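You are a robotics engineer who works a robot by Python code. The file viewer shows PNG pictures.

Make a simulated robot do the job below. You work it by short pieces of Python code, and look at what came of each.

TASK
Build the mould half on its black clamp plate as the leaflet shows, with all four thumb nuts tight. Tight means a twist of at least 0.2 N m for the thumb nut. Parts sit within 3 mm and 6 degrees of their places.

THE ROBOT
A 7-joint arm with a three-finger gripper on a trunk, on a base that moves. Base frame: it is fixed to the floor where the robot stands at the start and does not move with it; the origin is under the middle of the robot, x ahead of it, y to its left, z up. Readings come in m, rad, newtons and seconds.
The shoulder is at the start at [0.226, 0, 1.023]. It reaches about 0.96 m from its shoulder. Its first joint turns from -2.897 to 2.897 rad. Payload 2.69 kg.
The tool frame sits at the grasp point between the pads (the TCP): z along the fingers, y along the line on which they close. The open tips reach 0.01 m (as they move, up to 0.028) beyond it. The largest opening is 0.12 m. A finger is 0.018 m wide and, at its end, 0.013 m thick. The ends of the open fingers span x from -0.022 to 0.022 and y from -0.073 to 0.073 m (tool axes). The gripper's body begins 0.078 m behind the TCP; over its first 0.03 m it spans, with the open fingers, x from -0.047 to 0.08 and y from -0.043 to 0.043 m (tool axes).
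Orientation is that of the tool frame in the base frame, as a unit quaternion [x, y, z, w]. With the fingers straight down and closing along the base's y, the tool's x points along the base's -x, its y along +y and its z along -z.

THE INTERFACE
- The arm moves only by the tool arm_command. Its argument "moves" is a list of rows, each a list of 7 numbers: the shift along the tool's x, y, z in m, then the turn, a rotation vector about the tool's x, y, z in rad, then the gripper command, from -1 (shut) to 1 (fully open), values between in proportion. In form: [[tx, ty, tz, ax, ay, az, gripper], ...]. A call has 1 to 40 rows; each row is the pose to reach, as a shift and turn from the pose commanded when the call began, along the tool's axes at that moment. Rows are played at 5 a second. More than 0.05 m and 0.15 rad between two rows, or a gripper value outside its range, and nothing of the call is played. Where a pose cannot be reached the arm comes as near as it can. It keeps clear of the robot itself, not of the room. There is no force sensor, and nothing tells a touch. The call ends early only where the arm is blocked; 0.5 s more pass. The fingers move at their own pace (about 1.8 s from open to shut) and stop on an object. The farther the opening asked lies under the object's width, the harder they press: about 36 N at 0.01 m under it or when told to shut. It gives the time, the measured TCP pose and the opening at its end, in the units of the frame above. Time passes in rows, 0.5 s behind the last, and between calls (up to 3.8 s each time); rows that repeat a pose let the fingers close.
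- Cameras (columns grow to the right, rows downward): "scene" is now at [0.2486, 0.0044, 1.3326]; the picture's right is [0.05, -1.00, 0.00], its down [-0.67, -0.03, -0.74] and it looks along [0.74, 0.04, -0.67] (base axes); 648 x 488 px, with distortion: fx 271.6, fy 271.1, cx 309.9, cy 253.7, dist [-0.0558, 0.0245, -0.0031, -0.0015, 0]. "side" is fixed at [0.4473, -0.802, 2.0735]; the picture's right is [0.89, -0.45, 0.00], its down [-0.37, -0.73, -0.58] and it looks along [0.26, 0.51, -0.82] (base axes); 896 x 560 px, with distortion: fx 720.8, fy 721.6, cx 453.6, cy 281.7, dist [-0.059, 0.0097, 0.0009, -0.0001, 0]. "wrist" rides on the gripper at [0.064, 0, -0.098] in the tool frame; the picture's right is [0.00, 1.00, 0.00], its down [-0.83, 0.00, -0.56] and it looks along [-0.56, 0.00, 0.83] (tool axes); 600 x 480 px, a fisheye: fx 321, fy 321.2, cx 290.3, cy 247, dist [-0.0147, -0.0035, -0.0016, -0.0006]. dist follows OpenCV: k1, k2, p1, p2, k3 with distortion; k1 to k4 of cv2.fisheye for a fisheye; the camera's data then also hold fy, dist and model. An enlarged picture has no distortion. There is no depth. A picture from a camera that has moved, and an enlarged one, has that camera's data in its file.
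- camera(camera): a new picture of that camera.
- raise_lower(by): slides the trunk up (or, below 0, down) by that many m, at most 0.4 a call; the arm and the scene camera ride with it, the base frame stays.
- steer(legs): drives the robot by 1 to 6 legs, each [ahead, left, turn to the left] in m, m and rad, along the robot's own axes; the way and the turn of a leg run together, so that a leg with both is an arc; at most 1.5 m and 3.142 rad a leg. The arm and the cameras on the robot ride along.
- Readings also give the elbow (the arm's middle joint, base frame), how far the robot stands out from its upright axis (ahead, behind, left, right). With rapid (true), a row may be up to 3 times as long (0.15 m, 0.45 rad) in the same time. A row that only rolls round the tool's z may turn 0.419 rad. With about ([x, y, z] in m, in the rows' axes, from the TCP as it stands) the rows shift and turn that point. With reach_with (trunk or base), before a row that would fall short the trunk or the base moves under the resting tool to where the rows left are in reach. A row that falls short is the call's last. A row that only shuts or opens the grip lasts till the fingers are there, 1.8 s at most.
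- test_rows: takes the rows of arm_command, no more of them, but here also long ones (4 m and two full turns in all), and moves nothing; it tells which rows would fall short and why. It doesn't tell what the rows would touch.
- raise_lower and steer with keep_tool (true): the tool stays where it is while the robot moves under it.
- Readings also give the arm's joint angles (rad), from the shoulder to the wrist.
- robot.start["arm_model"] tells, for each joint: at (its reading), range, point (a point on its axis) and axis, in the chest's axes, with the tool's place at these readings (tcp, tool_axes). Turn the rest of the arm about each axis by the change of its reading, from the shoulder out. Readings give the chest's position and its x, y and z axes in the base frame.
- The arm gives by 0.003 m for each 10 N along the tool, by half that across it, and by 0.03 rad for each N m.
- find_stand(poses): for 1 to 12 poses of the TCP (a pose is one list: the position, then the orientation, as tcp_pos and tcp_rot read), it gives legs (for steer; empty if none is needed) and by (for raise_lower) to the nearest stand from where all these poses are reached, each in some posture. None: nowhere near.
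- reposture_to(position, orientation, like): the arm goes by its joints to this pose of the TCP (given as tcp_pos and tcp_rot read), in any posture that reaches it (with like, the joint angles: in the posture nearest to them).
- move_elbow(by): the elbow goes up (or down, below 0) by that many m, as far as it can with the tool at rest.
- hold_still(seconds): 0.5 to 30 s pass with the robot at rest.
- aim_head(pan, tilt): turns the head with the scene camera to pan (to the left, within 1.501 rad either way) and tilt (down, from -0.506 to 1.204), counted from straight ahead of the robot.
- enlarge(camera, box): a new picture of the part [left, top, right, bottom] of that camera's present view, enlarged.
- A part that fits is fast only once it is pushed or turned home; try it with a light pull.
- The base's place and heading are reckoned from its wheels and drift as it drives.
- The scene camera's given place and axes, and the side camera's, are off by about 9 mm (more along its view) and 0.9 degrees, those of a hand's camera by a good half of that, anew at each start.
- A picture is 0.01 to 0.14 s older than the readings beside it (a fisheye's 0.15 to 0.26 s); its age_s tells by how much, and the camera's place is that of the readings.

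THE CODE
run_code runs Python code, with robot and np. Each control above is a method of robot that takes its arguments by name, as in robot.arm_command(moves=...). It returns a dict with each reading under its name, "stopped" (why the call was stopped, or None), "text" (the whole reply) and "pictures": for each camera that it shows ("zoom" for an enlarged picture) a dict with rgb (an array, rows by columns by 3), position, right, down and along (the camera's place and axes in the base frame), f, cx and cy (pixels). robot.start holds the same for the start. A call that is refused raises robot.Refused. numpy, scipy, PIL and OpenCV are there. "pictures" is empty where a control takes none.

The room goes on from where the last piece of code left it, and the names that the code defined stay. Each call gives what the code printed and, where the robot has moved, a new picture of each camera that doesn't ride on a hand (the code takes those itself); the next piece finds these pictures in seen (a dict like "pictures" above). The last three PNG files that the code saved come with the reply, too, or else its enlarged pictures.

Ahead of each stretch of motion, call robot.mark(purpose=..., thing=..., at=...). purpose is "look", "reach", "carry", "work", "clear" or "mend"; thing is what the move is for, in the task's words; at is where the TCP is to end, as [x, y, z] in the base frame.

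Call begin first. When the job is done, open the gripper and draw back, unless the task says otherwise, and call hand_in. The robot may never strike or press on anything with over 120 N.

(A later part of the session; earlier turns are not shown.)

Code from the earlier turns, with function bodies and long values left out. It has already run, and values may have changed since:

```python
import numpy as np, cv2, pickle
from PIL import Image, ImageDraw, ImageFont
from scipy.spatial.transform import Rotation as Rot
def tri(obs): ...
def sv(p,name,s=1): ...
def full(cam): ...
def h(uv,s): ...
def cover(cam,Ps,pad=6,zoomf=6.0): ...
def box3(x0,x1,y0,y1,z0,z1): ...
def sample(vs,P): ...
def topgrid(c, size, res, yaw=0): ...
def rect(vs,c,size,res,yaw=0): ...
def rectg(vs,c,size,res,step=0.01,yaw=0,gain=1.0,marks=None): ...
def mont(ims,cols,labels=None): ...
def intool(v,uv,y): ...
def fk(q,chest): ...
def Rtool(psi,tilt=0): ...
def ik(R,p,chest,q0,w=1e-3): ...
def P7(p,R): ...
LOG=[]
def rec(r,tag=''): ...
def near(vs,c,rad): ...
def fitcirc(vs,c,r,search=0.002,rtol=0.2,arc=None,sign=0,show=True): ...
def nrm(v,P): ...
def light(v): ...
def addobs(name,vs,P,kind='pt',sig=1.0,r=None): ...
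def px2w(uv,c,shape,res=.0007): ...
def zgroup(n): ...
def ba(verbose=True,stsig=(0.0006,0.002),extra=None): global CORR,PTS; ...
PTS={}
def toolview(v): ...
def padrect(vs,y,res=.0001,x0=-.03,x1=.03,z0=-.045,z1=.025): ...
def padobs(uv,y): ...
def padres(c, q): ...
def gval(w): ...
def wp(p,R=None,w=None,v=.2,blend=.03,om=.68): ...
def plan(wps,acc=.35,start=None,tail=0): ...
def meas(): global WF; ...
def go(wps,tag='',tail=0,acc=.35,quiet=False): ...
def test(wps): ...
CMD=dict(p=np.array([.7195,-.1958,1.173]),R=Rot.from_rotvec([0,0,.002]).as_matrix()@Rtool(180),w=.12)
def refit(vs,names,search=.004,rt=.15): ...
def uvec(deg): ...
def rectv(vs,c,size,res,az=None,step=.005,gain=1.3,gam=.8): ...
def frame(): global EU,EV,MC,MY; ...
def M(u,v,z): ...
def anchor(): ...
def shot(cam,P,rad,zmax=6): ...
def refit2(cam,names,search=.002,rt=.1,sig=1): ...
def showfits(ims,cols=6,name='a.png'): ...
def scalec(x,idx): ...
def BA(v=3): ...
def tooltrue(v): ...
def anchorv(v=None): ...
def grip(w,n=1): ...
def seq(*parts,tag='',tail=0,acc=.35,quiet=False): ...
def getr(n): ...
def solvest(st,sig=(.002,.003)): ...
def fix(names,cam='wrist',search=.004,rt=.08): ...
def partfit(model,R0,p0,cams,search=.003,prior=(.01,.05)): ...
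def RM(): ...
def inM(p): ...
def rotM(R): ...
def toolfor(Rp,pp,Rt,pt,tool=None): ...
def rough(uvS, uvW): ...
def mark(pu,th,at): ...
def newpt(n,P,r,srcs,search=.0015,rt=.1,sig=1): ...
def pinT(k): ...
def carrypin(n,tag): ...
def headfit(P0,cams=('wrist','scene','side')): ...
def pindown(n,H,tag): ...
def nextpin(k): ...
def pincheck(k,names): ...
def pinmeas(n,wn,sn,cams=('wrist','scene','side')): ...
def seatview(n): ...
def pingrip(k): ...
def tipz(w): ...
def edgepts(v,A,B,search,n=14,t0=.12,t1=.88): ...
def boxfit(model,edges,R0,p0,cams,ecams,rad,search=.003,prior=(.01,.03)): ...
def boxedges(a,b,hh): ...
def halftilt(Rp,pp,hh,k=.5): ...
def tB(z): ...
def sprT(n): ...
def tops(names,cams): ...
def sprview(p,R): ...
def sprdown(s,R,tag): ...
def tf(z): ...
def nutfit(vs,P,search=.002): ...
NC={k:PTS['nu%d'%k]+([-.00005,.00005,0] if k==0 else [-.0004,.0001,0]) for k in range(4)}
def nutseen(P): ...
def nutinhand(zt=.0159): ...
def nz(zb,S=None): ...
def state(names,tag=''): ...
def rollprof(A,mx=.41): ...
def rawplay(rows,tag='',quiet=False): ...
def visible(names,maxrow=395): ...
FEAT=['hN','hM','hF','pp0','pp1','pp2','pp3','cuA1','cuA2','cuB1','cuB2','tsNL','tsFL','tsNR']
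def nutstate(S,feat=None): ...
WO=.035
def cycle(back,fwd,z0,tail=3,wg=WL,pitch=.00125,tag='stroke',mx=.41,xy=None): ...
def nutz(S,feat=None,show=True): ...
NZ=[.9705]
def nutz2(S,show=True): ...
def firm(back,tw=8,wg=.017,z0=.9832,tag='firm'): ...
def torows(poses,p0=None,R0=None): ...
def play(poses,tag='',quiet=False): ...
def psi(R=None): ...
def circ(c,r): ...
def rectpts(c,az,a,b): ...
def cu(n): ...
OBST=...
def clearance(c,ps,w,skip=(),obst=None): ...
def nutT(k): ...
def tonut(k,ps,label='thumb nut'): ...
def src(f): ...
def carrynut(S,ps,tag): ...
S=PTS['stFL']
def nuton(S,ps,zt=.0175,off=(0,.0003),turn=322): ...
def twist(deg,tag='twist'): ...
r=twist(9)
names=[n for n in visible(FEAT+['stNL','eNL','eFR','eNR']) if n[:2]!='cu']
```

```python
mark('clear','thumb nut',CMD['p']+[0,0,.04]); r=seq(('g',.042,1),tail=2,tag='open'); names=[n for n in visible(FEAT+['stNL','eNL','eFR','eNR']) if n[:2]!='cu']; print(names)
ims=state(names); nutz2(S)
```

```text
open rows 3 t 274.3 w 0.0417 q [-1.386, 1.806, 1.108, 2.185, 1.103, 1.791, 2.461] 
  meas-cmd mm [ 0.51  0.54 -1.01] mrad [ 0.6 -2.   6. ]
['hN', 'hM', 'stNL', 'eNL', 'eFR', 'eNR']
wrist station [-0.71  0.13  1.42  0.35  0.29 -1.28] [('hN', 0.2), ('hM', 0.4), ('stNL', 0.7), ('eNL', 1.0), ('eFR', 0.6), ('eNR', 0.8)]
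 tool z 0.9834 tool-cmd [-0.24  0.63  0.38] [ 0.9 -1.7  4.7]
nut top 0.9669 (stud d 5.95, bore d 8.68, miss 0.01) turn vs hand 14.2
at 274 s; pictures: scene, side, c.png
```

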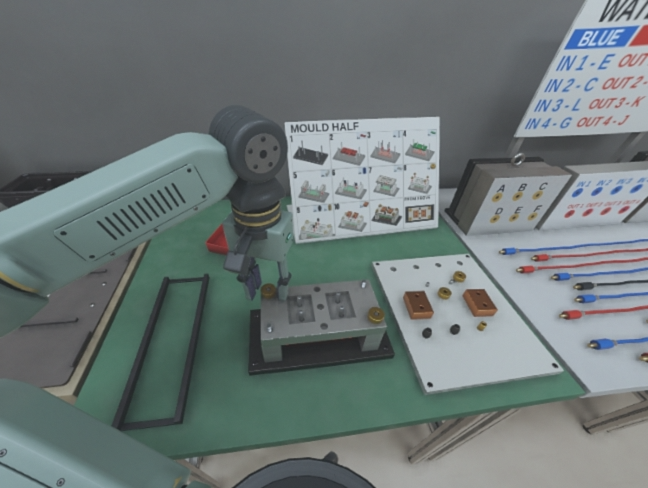

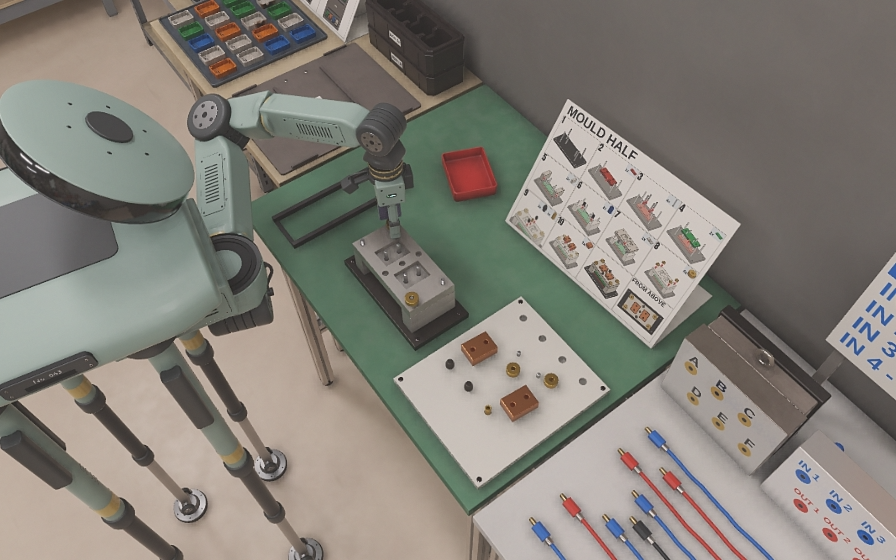

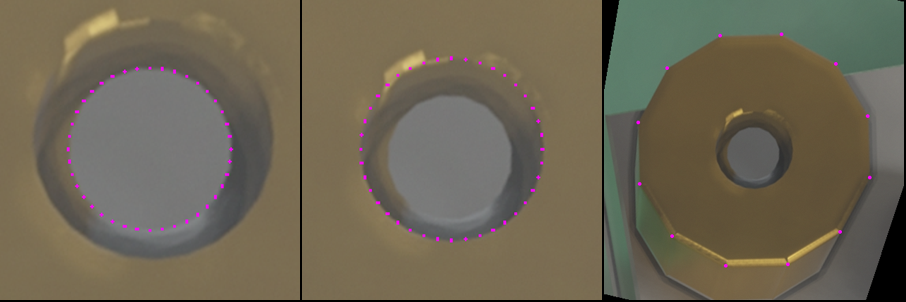

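```python
mark('work','thumb nut',CMD['p']); b=np.radians(14.2)
rows=[[0,0,0,0,0,-b,gval(WO)]]*2+[[0,0,0,0,0,-b,gval(.013)]]+[[0,0,0,0,0,-b+np.radians(x),gval(.013)] for x in (12,27,35)]
r=rawplay(rows+[rows[-1]]*2,'brisk'); names=[n for n in visible(FEAT+['stNL','eNL','eFR','eNR']) if n[:2]!='cu']; print(names)
ims=state(names); nutz2(S)
```

```text
brisk rows 8 t 276.7 w 0.0253 q [-1.386, 1.806, 1.108, 2.185, 1.101, 1.792, 2.817] meas-cmd mm [ 0.41 -0.12 -1.77] mrad [ 0.6 -1.5 11.6]
['hN', 'hM', 'stNL', 'eNL', 'eFR', 'eNR']
wrist station [-0.49 -0.2   0.73  1.28  2.39  5.45] [('hN', 0.4), ('hM', 0.4), ('stNL', 1.3), ('eNL', 0.7), ('eFR', 1.0), ('eNR', 0.5)]
 tool z 0.9818 tool-cmd [-0.11  0.08 -1.2 ] [ 1.9  0.9 17.1]
nut top 0.9669 (stud d 6.00, bore d 8.71, miss 0.01) turn vs hand 2.6
at 277 s; pictures: scene, side, c.png
```

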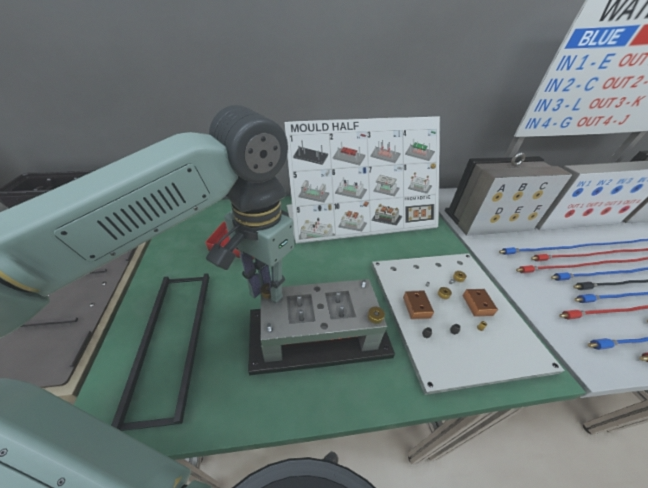

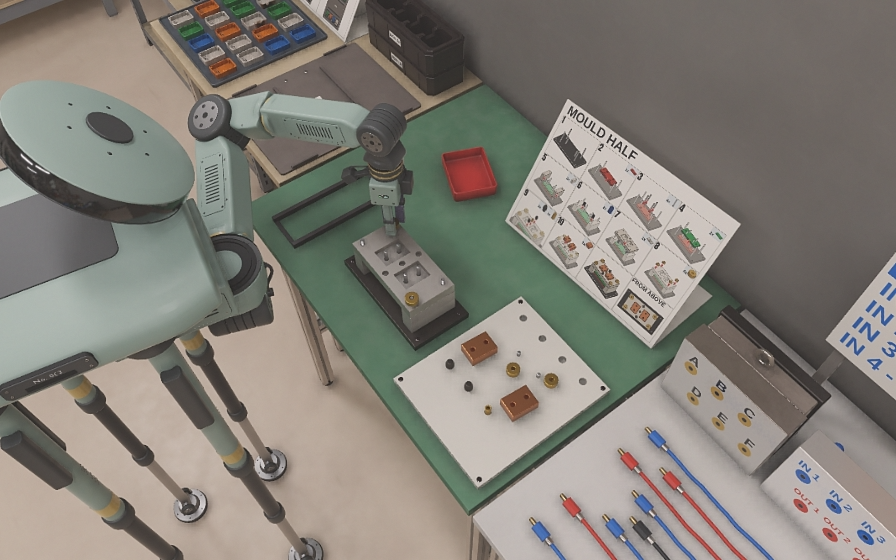

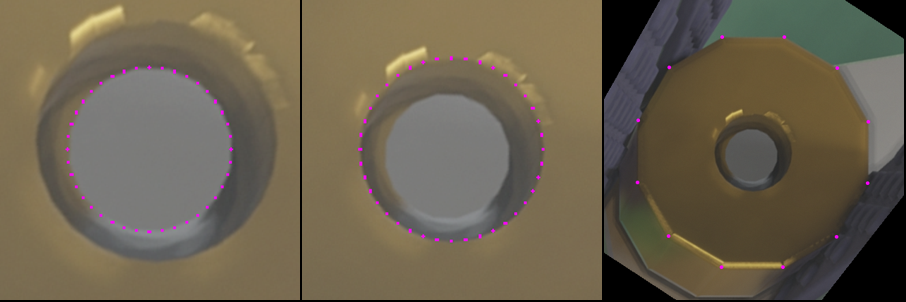

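```python
r=tonut(2,-102.3); sv(WF,'a.png',1.2); print(visible(FEAT+['nu3','kA','kB','bu']))
```

```text
refused row 4 steps farther than a row can; nothing moved
at nut2 rows 25 t 282.6 w 0.0414 q [-0.311, 1.847, 1.497, 1.766, 1.285, 1.585, 0.319] 
  meas-cmd mm [-0.98 -0.19 -1.59] mrad [-1.6  2.5  2.1]
['pp2', 'pp3', 'cuB1', 'cuB2', 'tsNL', 'nu3', 'kB', 'bu']
at 283 s; pictures: scene, side, a.png
```

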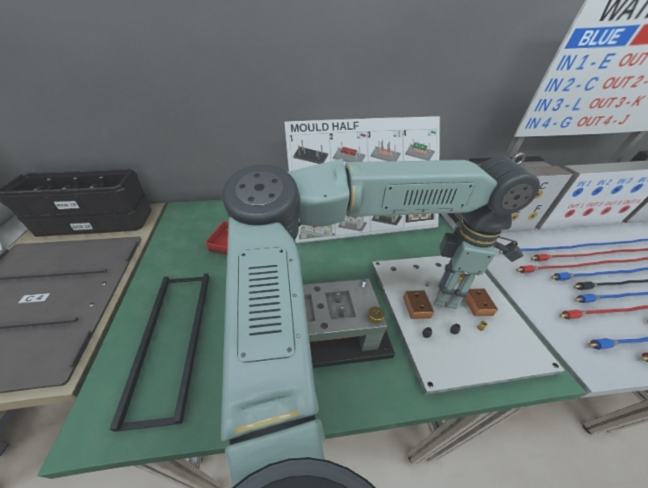

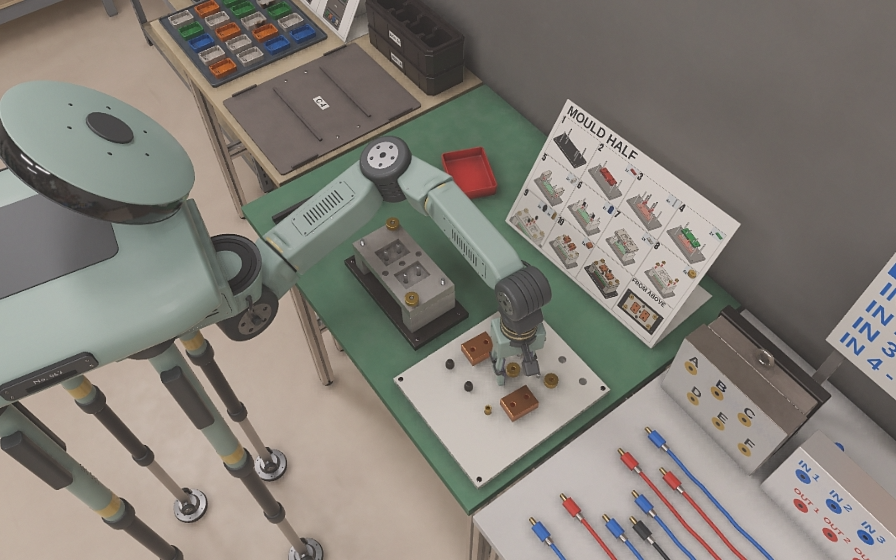

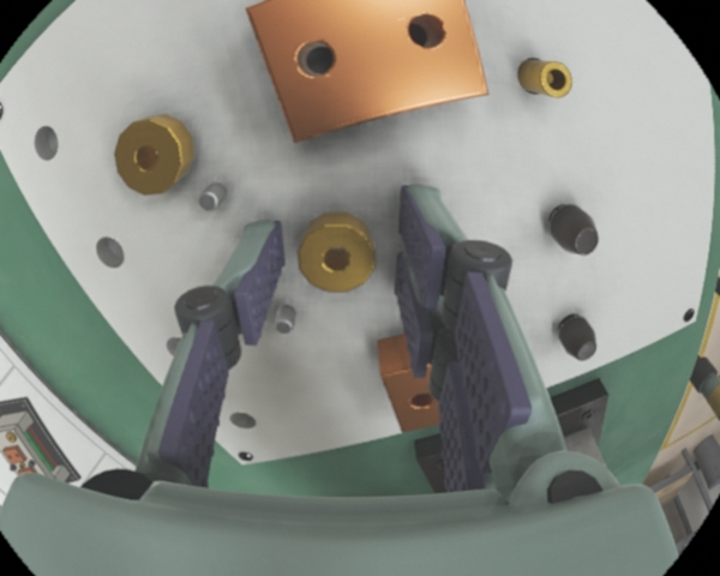

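```python
ims=state(['pp2','pp3','pp0','cuB1','cuB2','tsNL'])
C,a,af,I=nutseen(np.array([*NC[2][:2],.8869])); p,R=tooltrue(WF)
print('nut',C,a,af,'tool',p,psi(R),'nut in tool',R.T@(C-p)*1000)
showfits(ims+[(I,'nut')],7,'b.png')
V2={n:shot('wrist',PTS[n]-[0,0,.008],.022) for n in('kA','kB','bu')}; V2['cuB']=shot('wrist',np.array([*cu('B')[0][:2],.89]) if isinstance(cu('B'),tuple) else np.array([*cu('B')[:2],.89]),.045)
sv(mont([Image.fromarray(v['rgb']).resize((500,400)) for v in V2.values()],2),'c.png')
```

```text
wrist station [-0.04 -0.56 -0.86  1.63 -1.79  1.03] [('pp2', 0.2), ('pp3', 0.2), ('pp0', 0.1), ('cuB1', 2.4), ('cuB2', 1.8), ('tsNL', 0.2)]
 tool z 0.9025 tool-cmd [-0.91 -0.58 -2.32] [0.  0.8 3.1]
nut [ 0.8315 -0.2812  0.8869] 18.235772223790963 0.026046930227277023 tool [ 0.8304 -0.2816  0.9025] -102.12005492509041 nut in tool [-0.6029 -0.9487 15.6338]
at 283 s; pictures: b.png, c.png
```

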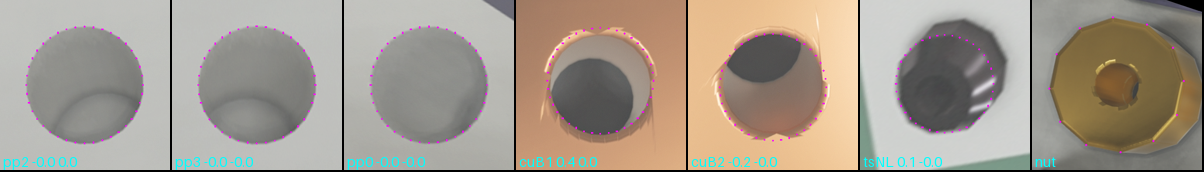

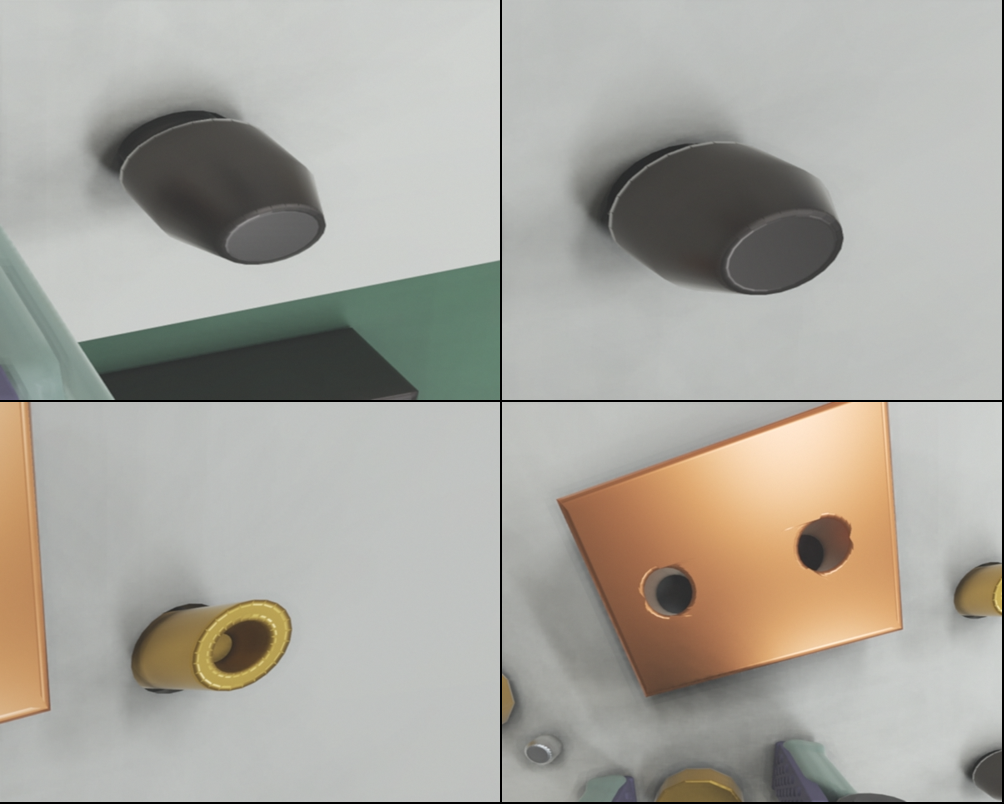

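```python
def gripnut(C,a,tag):
    anchorv(); k=round((psi()-a)/30); R0=Rtool(a+30*k); g=np.array([C[0],C[1],.9040])-R0@[0,.0003,0]
    r=play([(g,R0,.038),(g,R0,.014),(g,R0,.014)],tag,quiet=True); print(r['width']); assert .022<r['width']<.028
gripnut(C,a,'grip nut2')
S=PTS['stNL']; r=carrynut(S,103,'nut2 hover'); sv(WF,'a.png',1.5); print(visible(FEAT+['stFR','eFL','eNL','eFR','eNR'],maxrow=405))
```

```text
0.0256
nut2 hover rows 34 t 290.8 w 0.0256 q [-1.56, 1.909, 0.958, 2.323, 0.899, 1.745, -2.717] 
  meas-cmd mm [2.35 0.91 3.5 ] mrad [ 4.6  0.7 -2.3]
[]
at 291 s; pictures: scene, side, a.png
```

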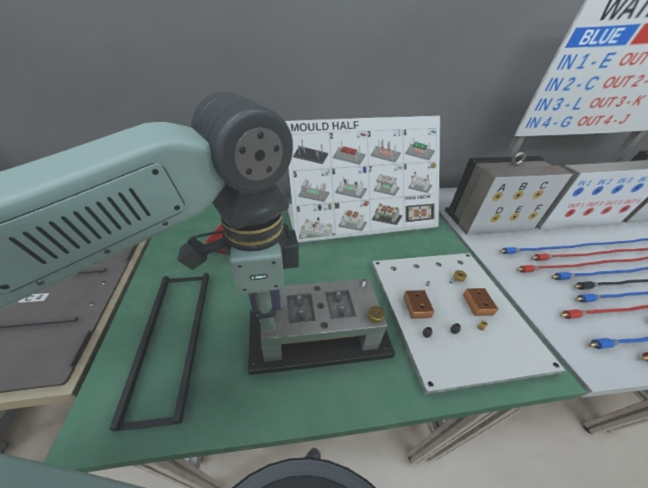

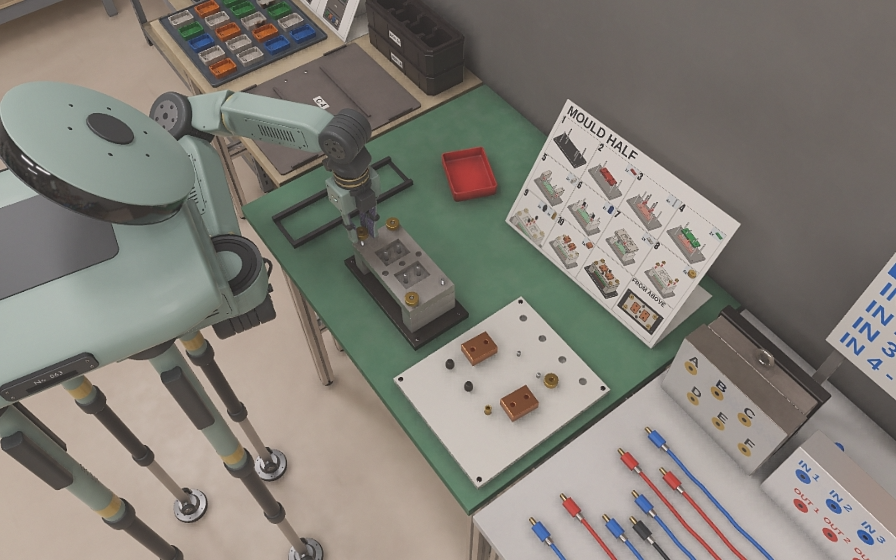

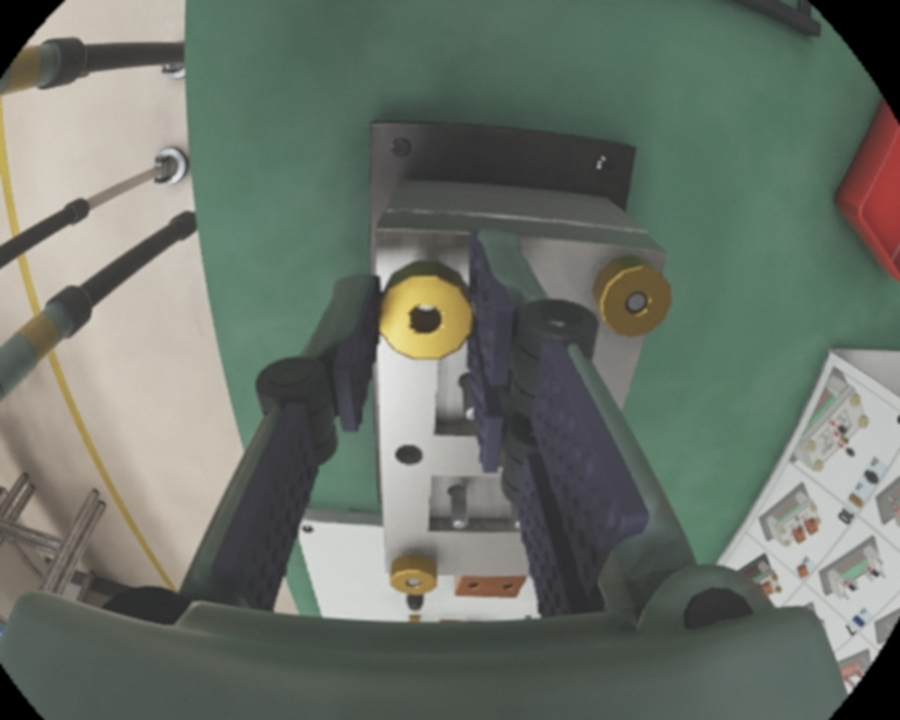

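```python
print([k for k in PTS])
ims=state(['stFL','stNR','hN','eNR','tsNL','cuA1','cuA2'])
C,i2=nutinhand(.0171); showfits(ims+i2,5,'b.png'); print('nut-stud',(C-S)*1000)
```

```text
['ccF', 'ccM', 'ccN', 'csFL', 'csFR', 'csNL', 'csNR', 'cuA1', 'cuA2', 'cuB1', 'cuB2', 'ggL', 'ggR', 'gpFL', 'gpFR', 'gpNL', 'gpNR', 'nu0', 'nu1', 'nu2', 'nu3', 'pp0', 'pp1', 'pp2', 'pp3', 'rcFL', 'rcFR', 'rcNL', 'rcNR', 'rgL', 'rgR', 'tsFL', 'tsFR', 'tsNL', 'tsNR', 'stFL', 'stNL', 'stNR', 'guL', 'guR', 'stFR', 'pt0', 'pt1', 'pt2', 'pt3', 'mcFL', 'mcNL', 'mcFR', 'mcNR', 'sa1', 'sa2', 'sb1', 'sb2', 'eFL', 'eNL', 'eFR', 'eNR', 'pA', 'pB', 'kA', 'kB', 'bu', 'hN', 'hM', 'hF']
wrist station [-1.14  0.34 -1.44 -1.15  1.24 -1.94] [('stFL', 0.3), ('stNR', 0.2), ('hN', 0.6), ('eNR', 0.3), ('tsNL', 0.2), ('cuA1', 0.1), ('cuA2', 0.1)]
 tool z 1.0071 tool-cmd [0.97 1.12 2.12] [ 3.4  2.  -4.3]
nut in tool [-0.35  0.11 17.1 ] hole [ 0.1   0.33 17.1 ] af 24.86 hole 8.65 turn -0.4
nut-stud [ 1.1234  0.8701 23.8293]
at 291 s; pictures: b.png
```

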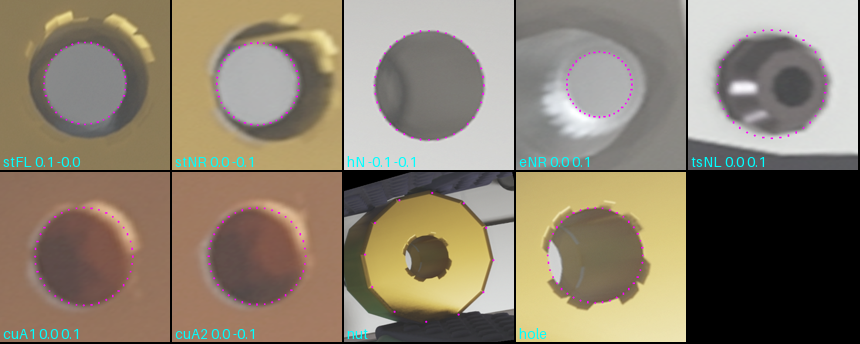

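```python
r=nuton(S,106,zt=.0173,turn=325); sv(WF,'a.png',1.0); names=[n for n in visible(FEAT+['stFL','stNR','stFR','eNL','eFR','eNR']) if n[:2]!='cu']; print(names)
ims=state(names); showfits(ims,8,'b.png'); NZ[0]=.9709; nutz2(S)
```

```text
stroke 1 rows 19 t 296.1 w 0.0256 q [-1.48, 1.761, 0.96, 2.367, 0.983, 1.833, 2.798] meas-cmd mm [0.66 0.02 3.72] mrad [-1.   1.7  3.3]
['tsNL', 'tsNR']
wrist station [-0.54  0.72 -0.74  0.39  0.18 -0.81] [('tsNL', 0.1), ('tsNR', 0.1)]
 tool z 0.9895 tool-cmd [0.07 0.74 2.96] [-0.6  1.9  2.5]
nut top 0.9709 (stud d 5.99, bore d 8.76, miss 0.01) turn vs hand -0.1
at 296 s; pictures: scene, side, a.png, b.png, c.png
```

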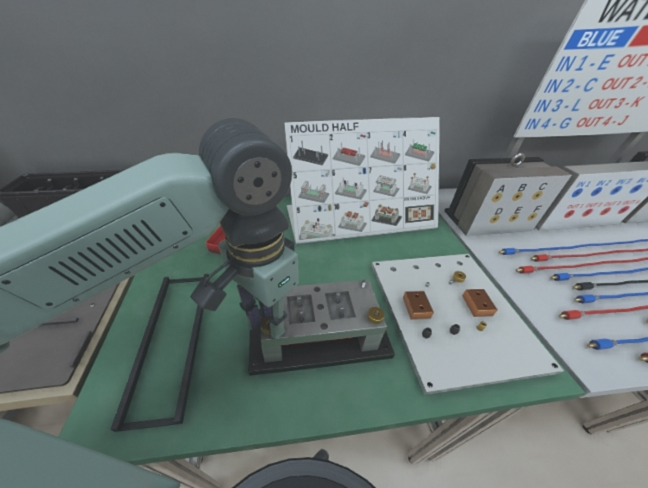

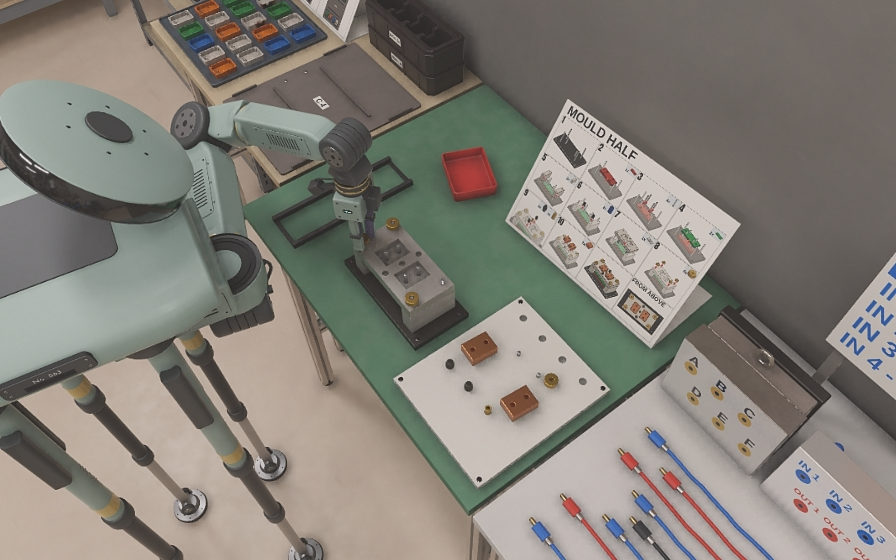

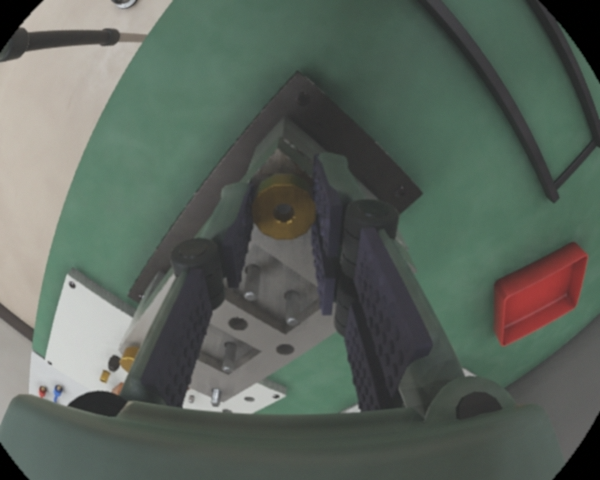

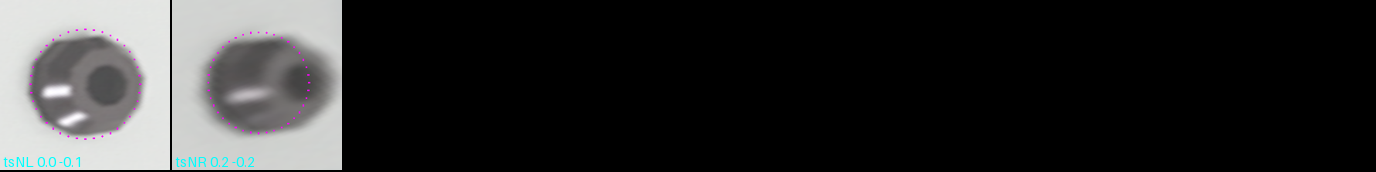

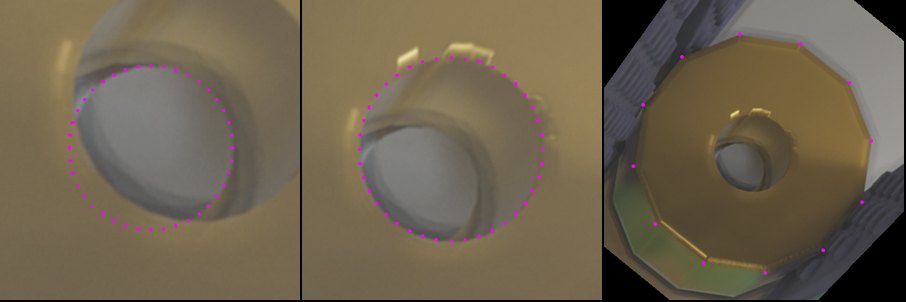

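```python
r=cycle(330,330,.9850,tail=0); r=cycle(330,330,.9842,tail=0); r=cycle(330,330,.9838,tail=0)
r=cycle(210,155,.9836,tail=2,wg=.013,mx=.3,tag='final')
sv(WF,'a.png',1.0); names=[n for n in visible(FEAT+['stFL','stNR','stFR','eNL','eFR','eNR']) if n[:2]!='cu']; print(names)
```

```text
stroke rows 34 t 304.4 w 0.0256 q [-1.468, 1.733, 0.963, 2.375, 1.0, 1.847, 2.786] meas-cmd mm [ 0.68 -1.19  1.09] mrad [-3.1 -0.4  1.1]
stroke rows 34 t 312.7 w 0.0256 q [-1.47, 1.738, 0.962, 2.375, 0.997, 1.845, 2.791] meas-cmd mm [ 0.15 -0.08  0.14] mrad [-0.3  0.3 -0.3]
stroke rows 34 t 321.0 w 0.0256 q [-1.473, 1.737, 0.965, 2.379, 1.002, 1.84, 2.789] meas-cmd mm [ 0.27 -0.26 -0.46] mrad [ 0.1 -0.  -0.6]
final rows 25 t 327.4 w 0.026 q [-1.538, 1.833, 0.995, 2.377, 0.967, 1.747, 1.88] meas-cmd mm [ 0.41 -0.57  0.51] mrad [-4.2  0.9 15.8]
['hN', 'hM', 'pp0', 'tsFL', 'eFR', 'eNR']
at 327 s; pictures: scene, side, a.png
```

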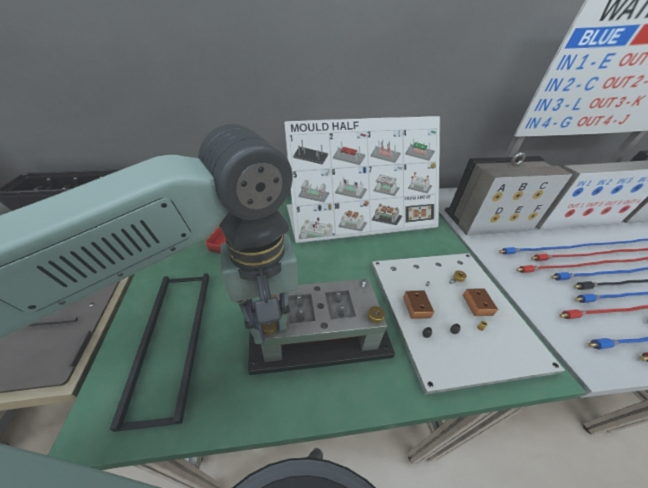

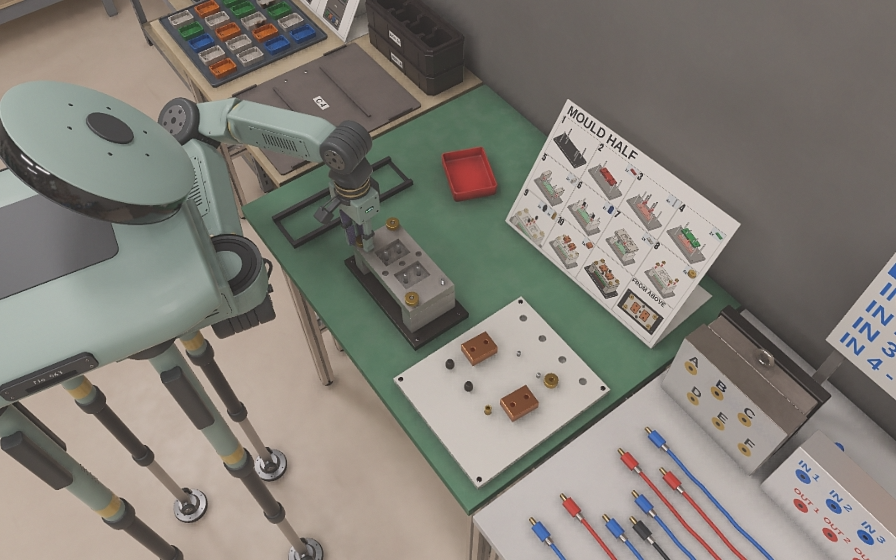

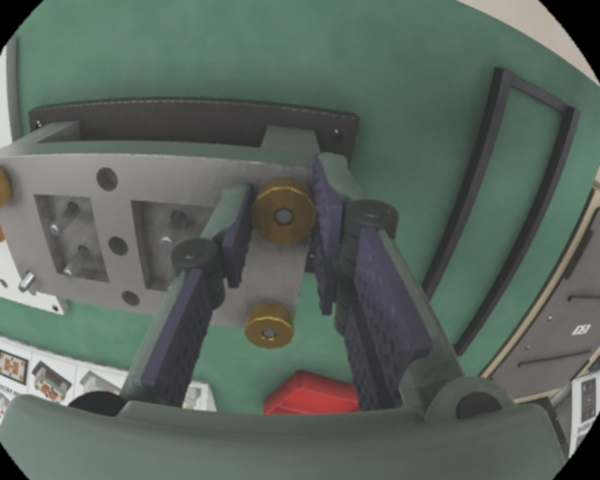

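```python
ims=state(['hN','hM','hF','pp0','tsFL','stFL','stFR']); showfits(ims,8,'b.png'); NZ[0]=.967; nutz2(S)
```

```text
wrist station [-0.4  -0.08 -1.64  1.11 -0.66  3.58] [('hN', 0.1), ('hM', 0.1), ('hF', 0.3), ('pp0', 0.4), ('tsFL', 0.8), ('stFL', 0.4), ('stFR', 0.6)]
 tool z 0.9820 tool-cmd [ 0.02 -0.32 -1.08] [-3.1  0.2 19.3]
nut top 0.9669 (stud d 5.96, bore d 8.70, miss 0.01) turn vs hand 3.3
at 327 s; pictures: b.png, c.png
```

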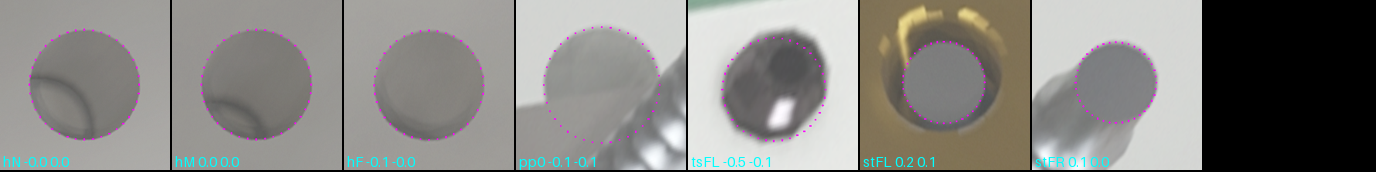

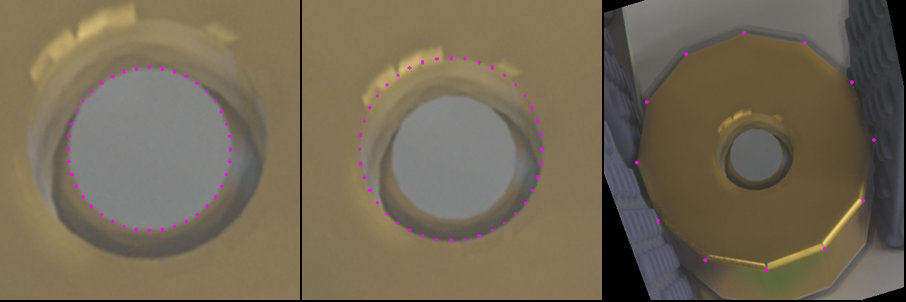

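```python
def tonut(k,ps,label='thumb nut'):
    p=CMD['p'].copy(); p0=psi(); dp=(ps-p0)%360; mark('clear','thumb nut',p+[0,0,.04]); seq(('g',.042,1),quiet=True)
    g=nutT(k); mark('reach',label,g); a=p+[0,0,.05]; b=g+[0,0,.075]; b[:2]+=.012*(p-g)[:2]/np.linalg.norm((p-g)[:2]); m=(a+b)/2; m[2]=a[2]
    W=[wp(p+[0,0,.02],v=.1,blend=.003),wp(a,blend=.025),wp(m,Rtool(p0+dp*.5),blend=.05),wp(b,Rtool(p0+dp),blend=.035),wp(g+[0,0,.025],blend=.005),wp(g,v=.08)]
    return go(W,'at nut%d'%k,tail=3)
r=tonut(3,-43.3); sv(WF,'a.png',1.2); print(visible(FEAT+['tsFR','kA','kB','bu']))
```

```text
at nut3 rows 26 t 333.4 w 0.0414 q [-0.126, 1.885, 1.613, 1.468, 1.258, 1.56, -0.572] 
  meas-cmd mm [ 0.26 -1.5   1.78] mrad [-1.5 -4.3  0.3]
['pp3', 'tsNR']
at 333 s; pictures: scene, side, a.png
```

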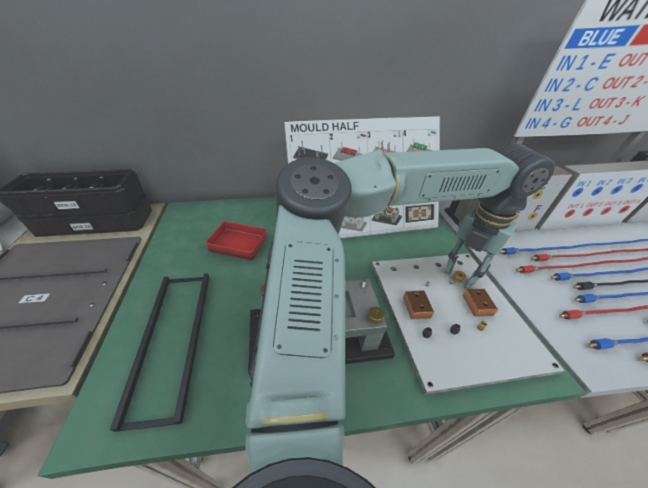

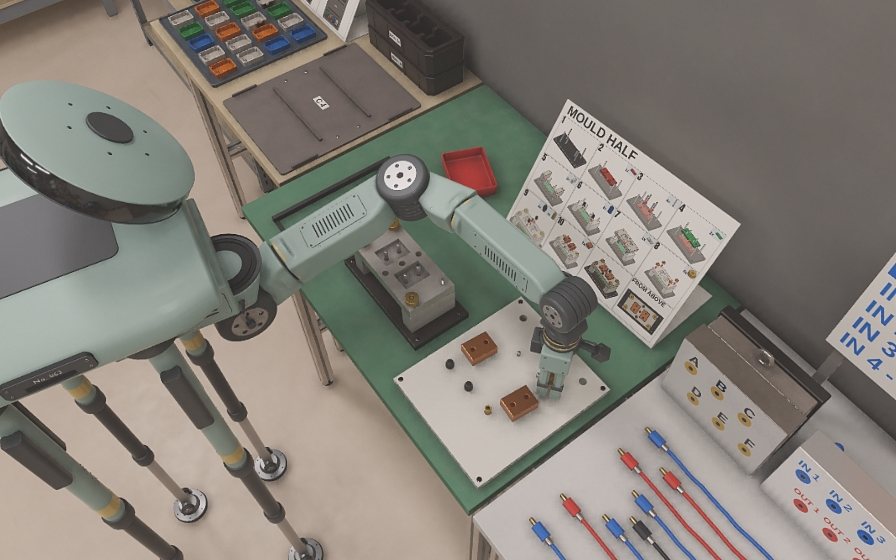

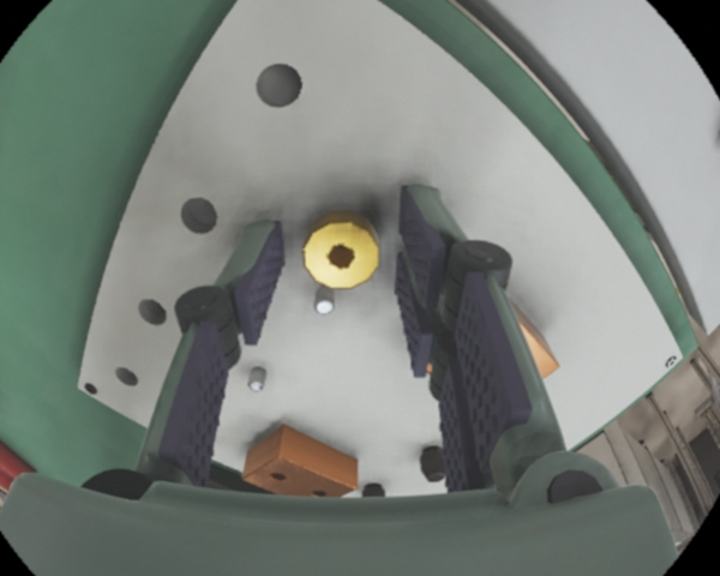

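```python
ims=state(['pp0','pp1','pp2','pp3','tsFL'])
C,a,af,I=nutseen(np.array([*NC[3][:2],.8869])); p,R=tooltrue(WF)
print('nut',C,a,af,'tool',p,psi(R),'nut in tool',R.T@(C-p)*1000)
for n in('pA','pB'): print(n,R.T@(PTS[n]-p)*1000)
showfits(ims+[(I,'nut')],7,'b.png')
```

```text
wrist station [ 1.08  1.35 -1.14 -1.87  0.16  0.56] [('pp0', 0.8), ('pp1', 0.3), ('pp2', 0.1), ('pp3', 0.1), ('tsFL', 1.1)]
 tool z 0.9054 tool-cmd [ 1.3  -0.36  0.57] [-3.3 -4.2  0.8]
nut [ 0.8828 -0.3329  0.8869] 16.901058740208768 0.02488636471626991 tool [ 0.884  -0.3332  0.9054] -43.251476777542265 nut in tool [-1.1295  0.5781 18.5143]
pA [-161.976   106.6642    3.3686]
pB [-103.1036  142.9221    3.9037]
at 333 s; pictures: b.png
```

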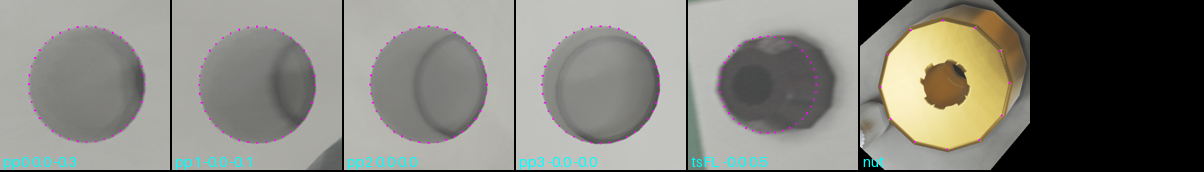

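```python
print({k:(np.round(v[0],4) if isinstance(v,tuple) else type(v)) for k,v in OBST.items()} if isinstance(list(OBST.values())[0],tuple) else {k:np.round(np.mean(v,0),4) for k,v in OBST.items()})
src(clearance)
print([round(1000*np.ravel(clearance(C,-43.1,w,[k for k in OBST if k.startswith('n')],OBST)[0] if isinstance(clearance(C,-43.1,w,[k for k in OBST if k.startswith('n')],OBST),tuple) else clearance(C,-43.1,w,[k for k in OBST if k.startswith('n')],OBST))[0],1) for w in(.042,.034,.026)])
```

```text
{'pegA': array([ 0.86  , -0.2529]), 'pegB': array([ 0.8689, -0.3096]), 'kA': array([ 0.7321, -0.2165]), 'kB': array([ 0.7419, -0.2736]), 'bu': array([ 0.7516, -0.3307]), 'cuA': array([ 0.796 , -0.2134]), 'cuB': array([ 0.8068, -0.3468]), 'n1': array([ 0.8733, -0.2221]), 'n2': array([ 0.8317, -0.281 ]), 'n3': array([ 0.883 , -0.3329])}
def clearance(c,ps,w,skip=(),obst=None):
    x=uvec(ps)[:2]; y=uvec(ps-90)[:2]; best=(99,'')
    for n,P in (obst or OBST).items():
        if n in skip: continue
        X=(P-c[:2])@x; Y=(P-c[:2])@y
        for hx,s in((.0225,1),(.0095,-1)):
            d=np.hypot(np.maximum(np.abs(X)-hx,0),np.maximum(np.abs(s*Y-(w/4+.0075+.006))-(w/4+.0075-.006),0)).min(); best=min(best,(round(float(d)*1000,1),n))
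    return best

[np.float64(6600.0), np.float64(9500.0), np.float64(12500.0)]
at 333 s; pictures: none, as the robot has not moved
```

```python
gripnut(C,a,'grip nut3')
S=PTS['stFR']; r=carrynut(S,87,'nut3 hover'); sv(WF,'a.png',1.5); print(visible(FEAT+['stFL','stNL','stNR','eFL','eNL','eFR','eNR'],maxrow=405))
```

```text
0.0259
nut3 hover rows 25 t 339.6 w 0.0259 q [-0.918, 1.991, 1.183, 2.054, 1.019, 1.691, -2.77] 
  meas-cmd mm [ 0.01 -0.64  1.06] mrad [5.5 1.  4.3]
['hN', 'hM', 'tsFL', 'stNR', 'eFR', 'eNR']
at 340 s; pictures: scene, side, a.png
```

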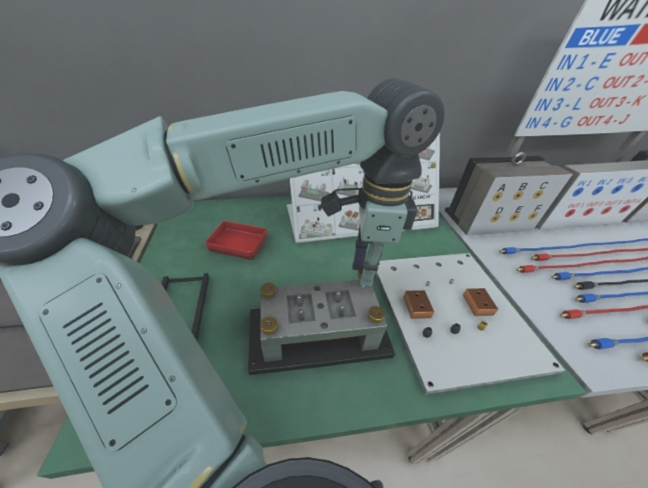

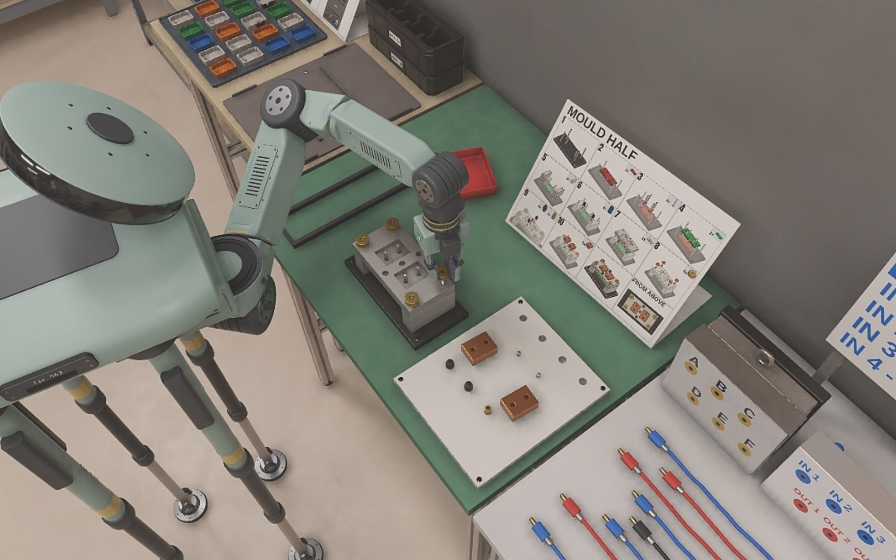

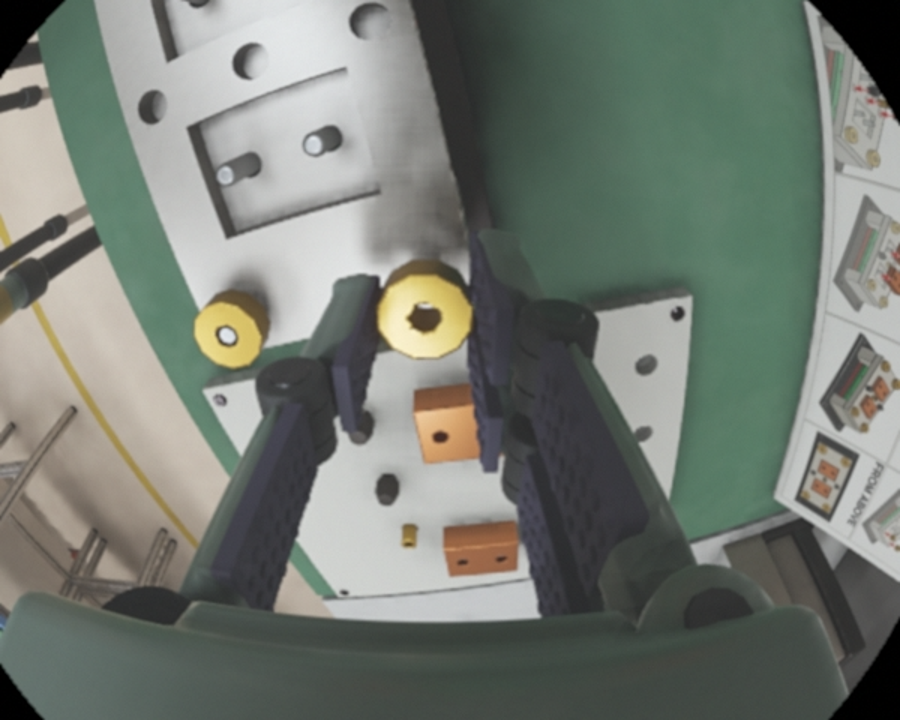

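```python
ims=state(['hN','hM','hF','stNR','eFR','eNR','pp0','cuA2'])
C,i2=nutinhand(.0173); showfits(ims+i2,5,'b.png'); print('nut-stud',(C-S)*1000)
```

```text
wrist station [-0.27  1.44 -0.89 -1.15 -1.11  0.49] [('hN', 0.4), ('hM', 0.4), ('hF', 0.3), ('stNR', 0.3), ('eFR', 1.5), ('eNR', 0.4), ('pp0', 0.1), ('cuA2', 0.2)]
 tool z 1.0052 tool-cmd [-0.12  0.68  0.23] [ 4.3 -0.1  4.8]
nut in tool [ 0.39  0.2  17.3 ] hole [ 0.4   0.21 17.3 ] af 24.69 hole 8.72 turn 0.2
nut-stud [ 0.0951  1.1408 21.7393]
at 340 s; pictures: b.png
```

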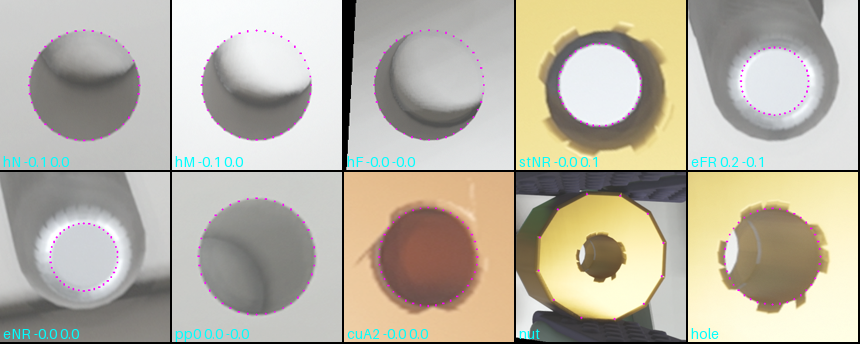

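```python
r=nuton(S,87,zt=.0176,off=(.0002,.0002),turn=325); sv(WF,'a.png',1.0); names=[n for n in visible(FEAT+['stFL','stNR','stNL','eNL','eFR','eNR']) if n[:2]!='cu']; print(names)
ims=state(names); showfits(ims,8,'b.png'); NZ[0]=.9709; nutz2(S)
```

```text
stroke 1 rows 19 t 344.8 w 0.0259 q [-0.857, 1.824, 1.143, 2.086, 1.131, 1.798, 2.826] meas-cmd mm [ 0.5  -1.36  1.89] mrad [-0.3 -0.4 -2.9]
['hF', 'tsNL', 'tsNR', 'stNR', 'eFR', 'eNR']
wrist station [-0.54  1.26 -0.63  0.07 -1.74  0.85] [('hF', 0.9), ('tsNL', 0.4), ('tsNR', 0.3), ('stNR', 0.2), ('eFR', 1.7), ('eNR', 1.0)]
 tool z 0.9881 tool-cmd [ 0.17 -0.08  1.31] [-0.2 -2.2 -2. ]
nut top 0.9708 (stud d 5.93, bore d 8.76, miss 0.05) turn vs hand 1.5
at 345 s; pictures: scene, side, a.png, b.png, c.png
```

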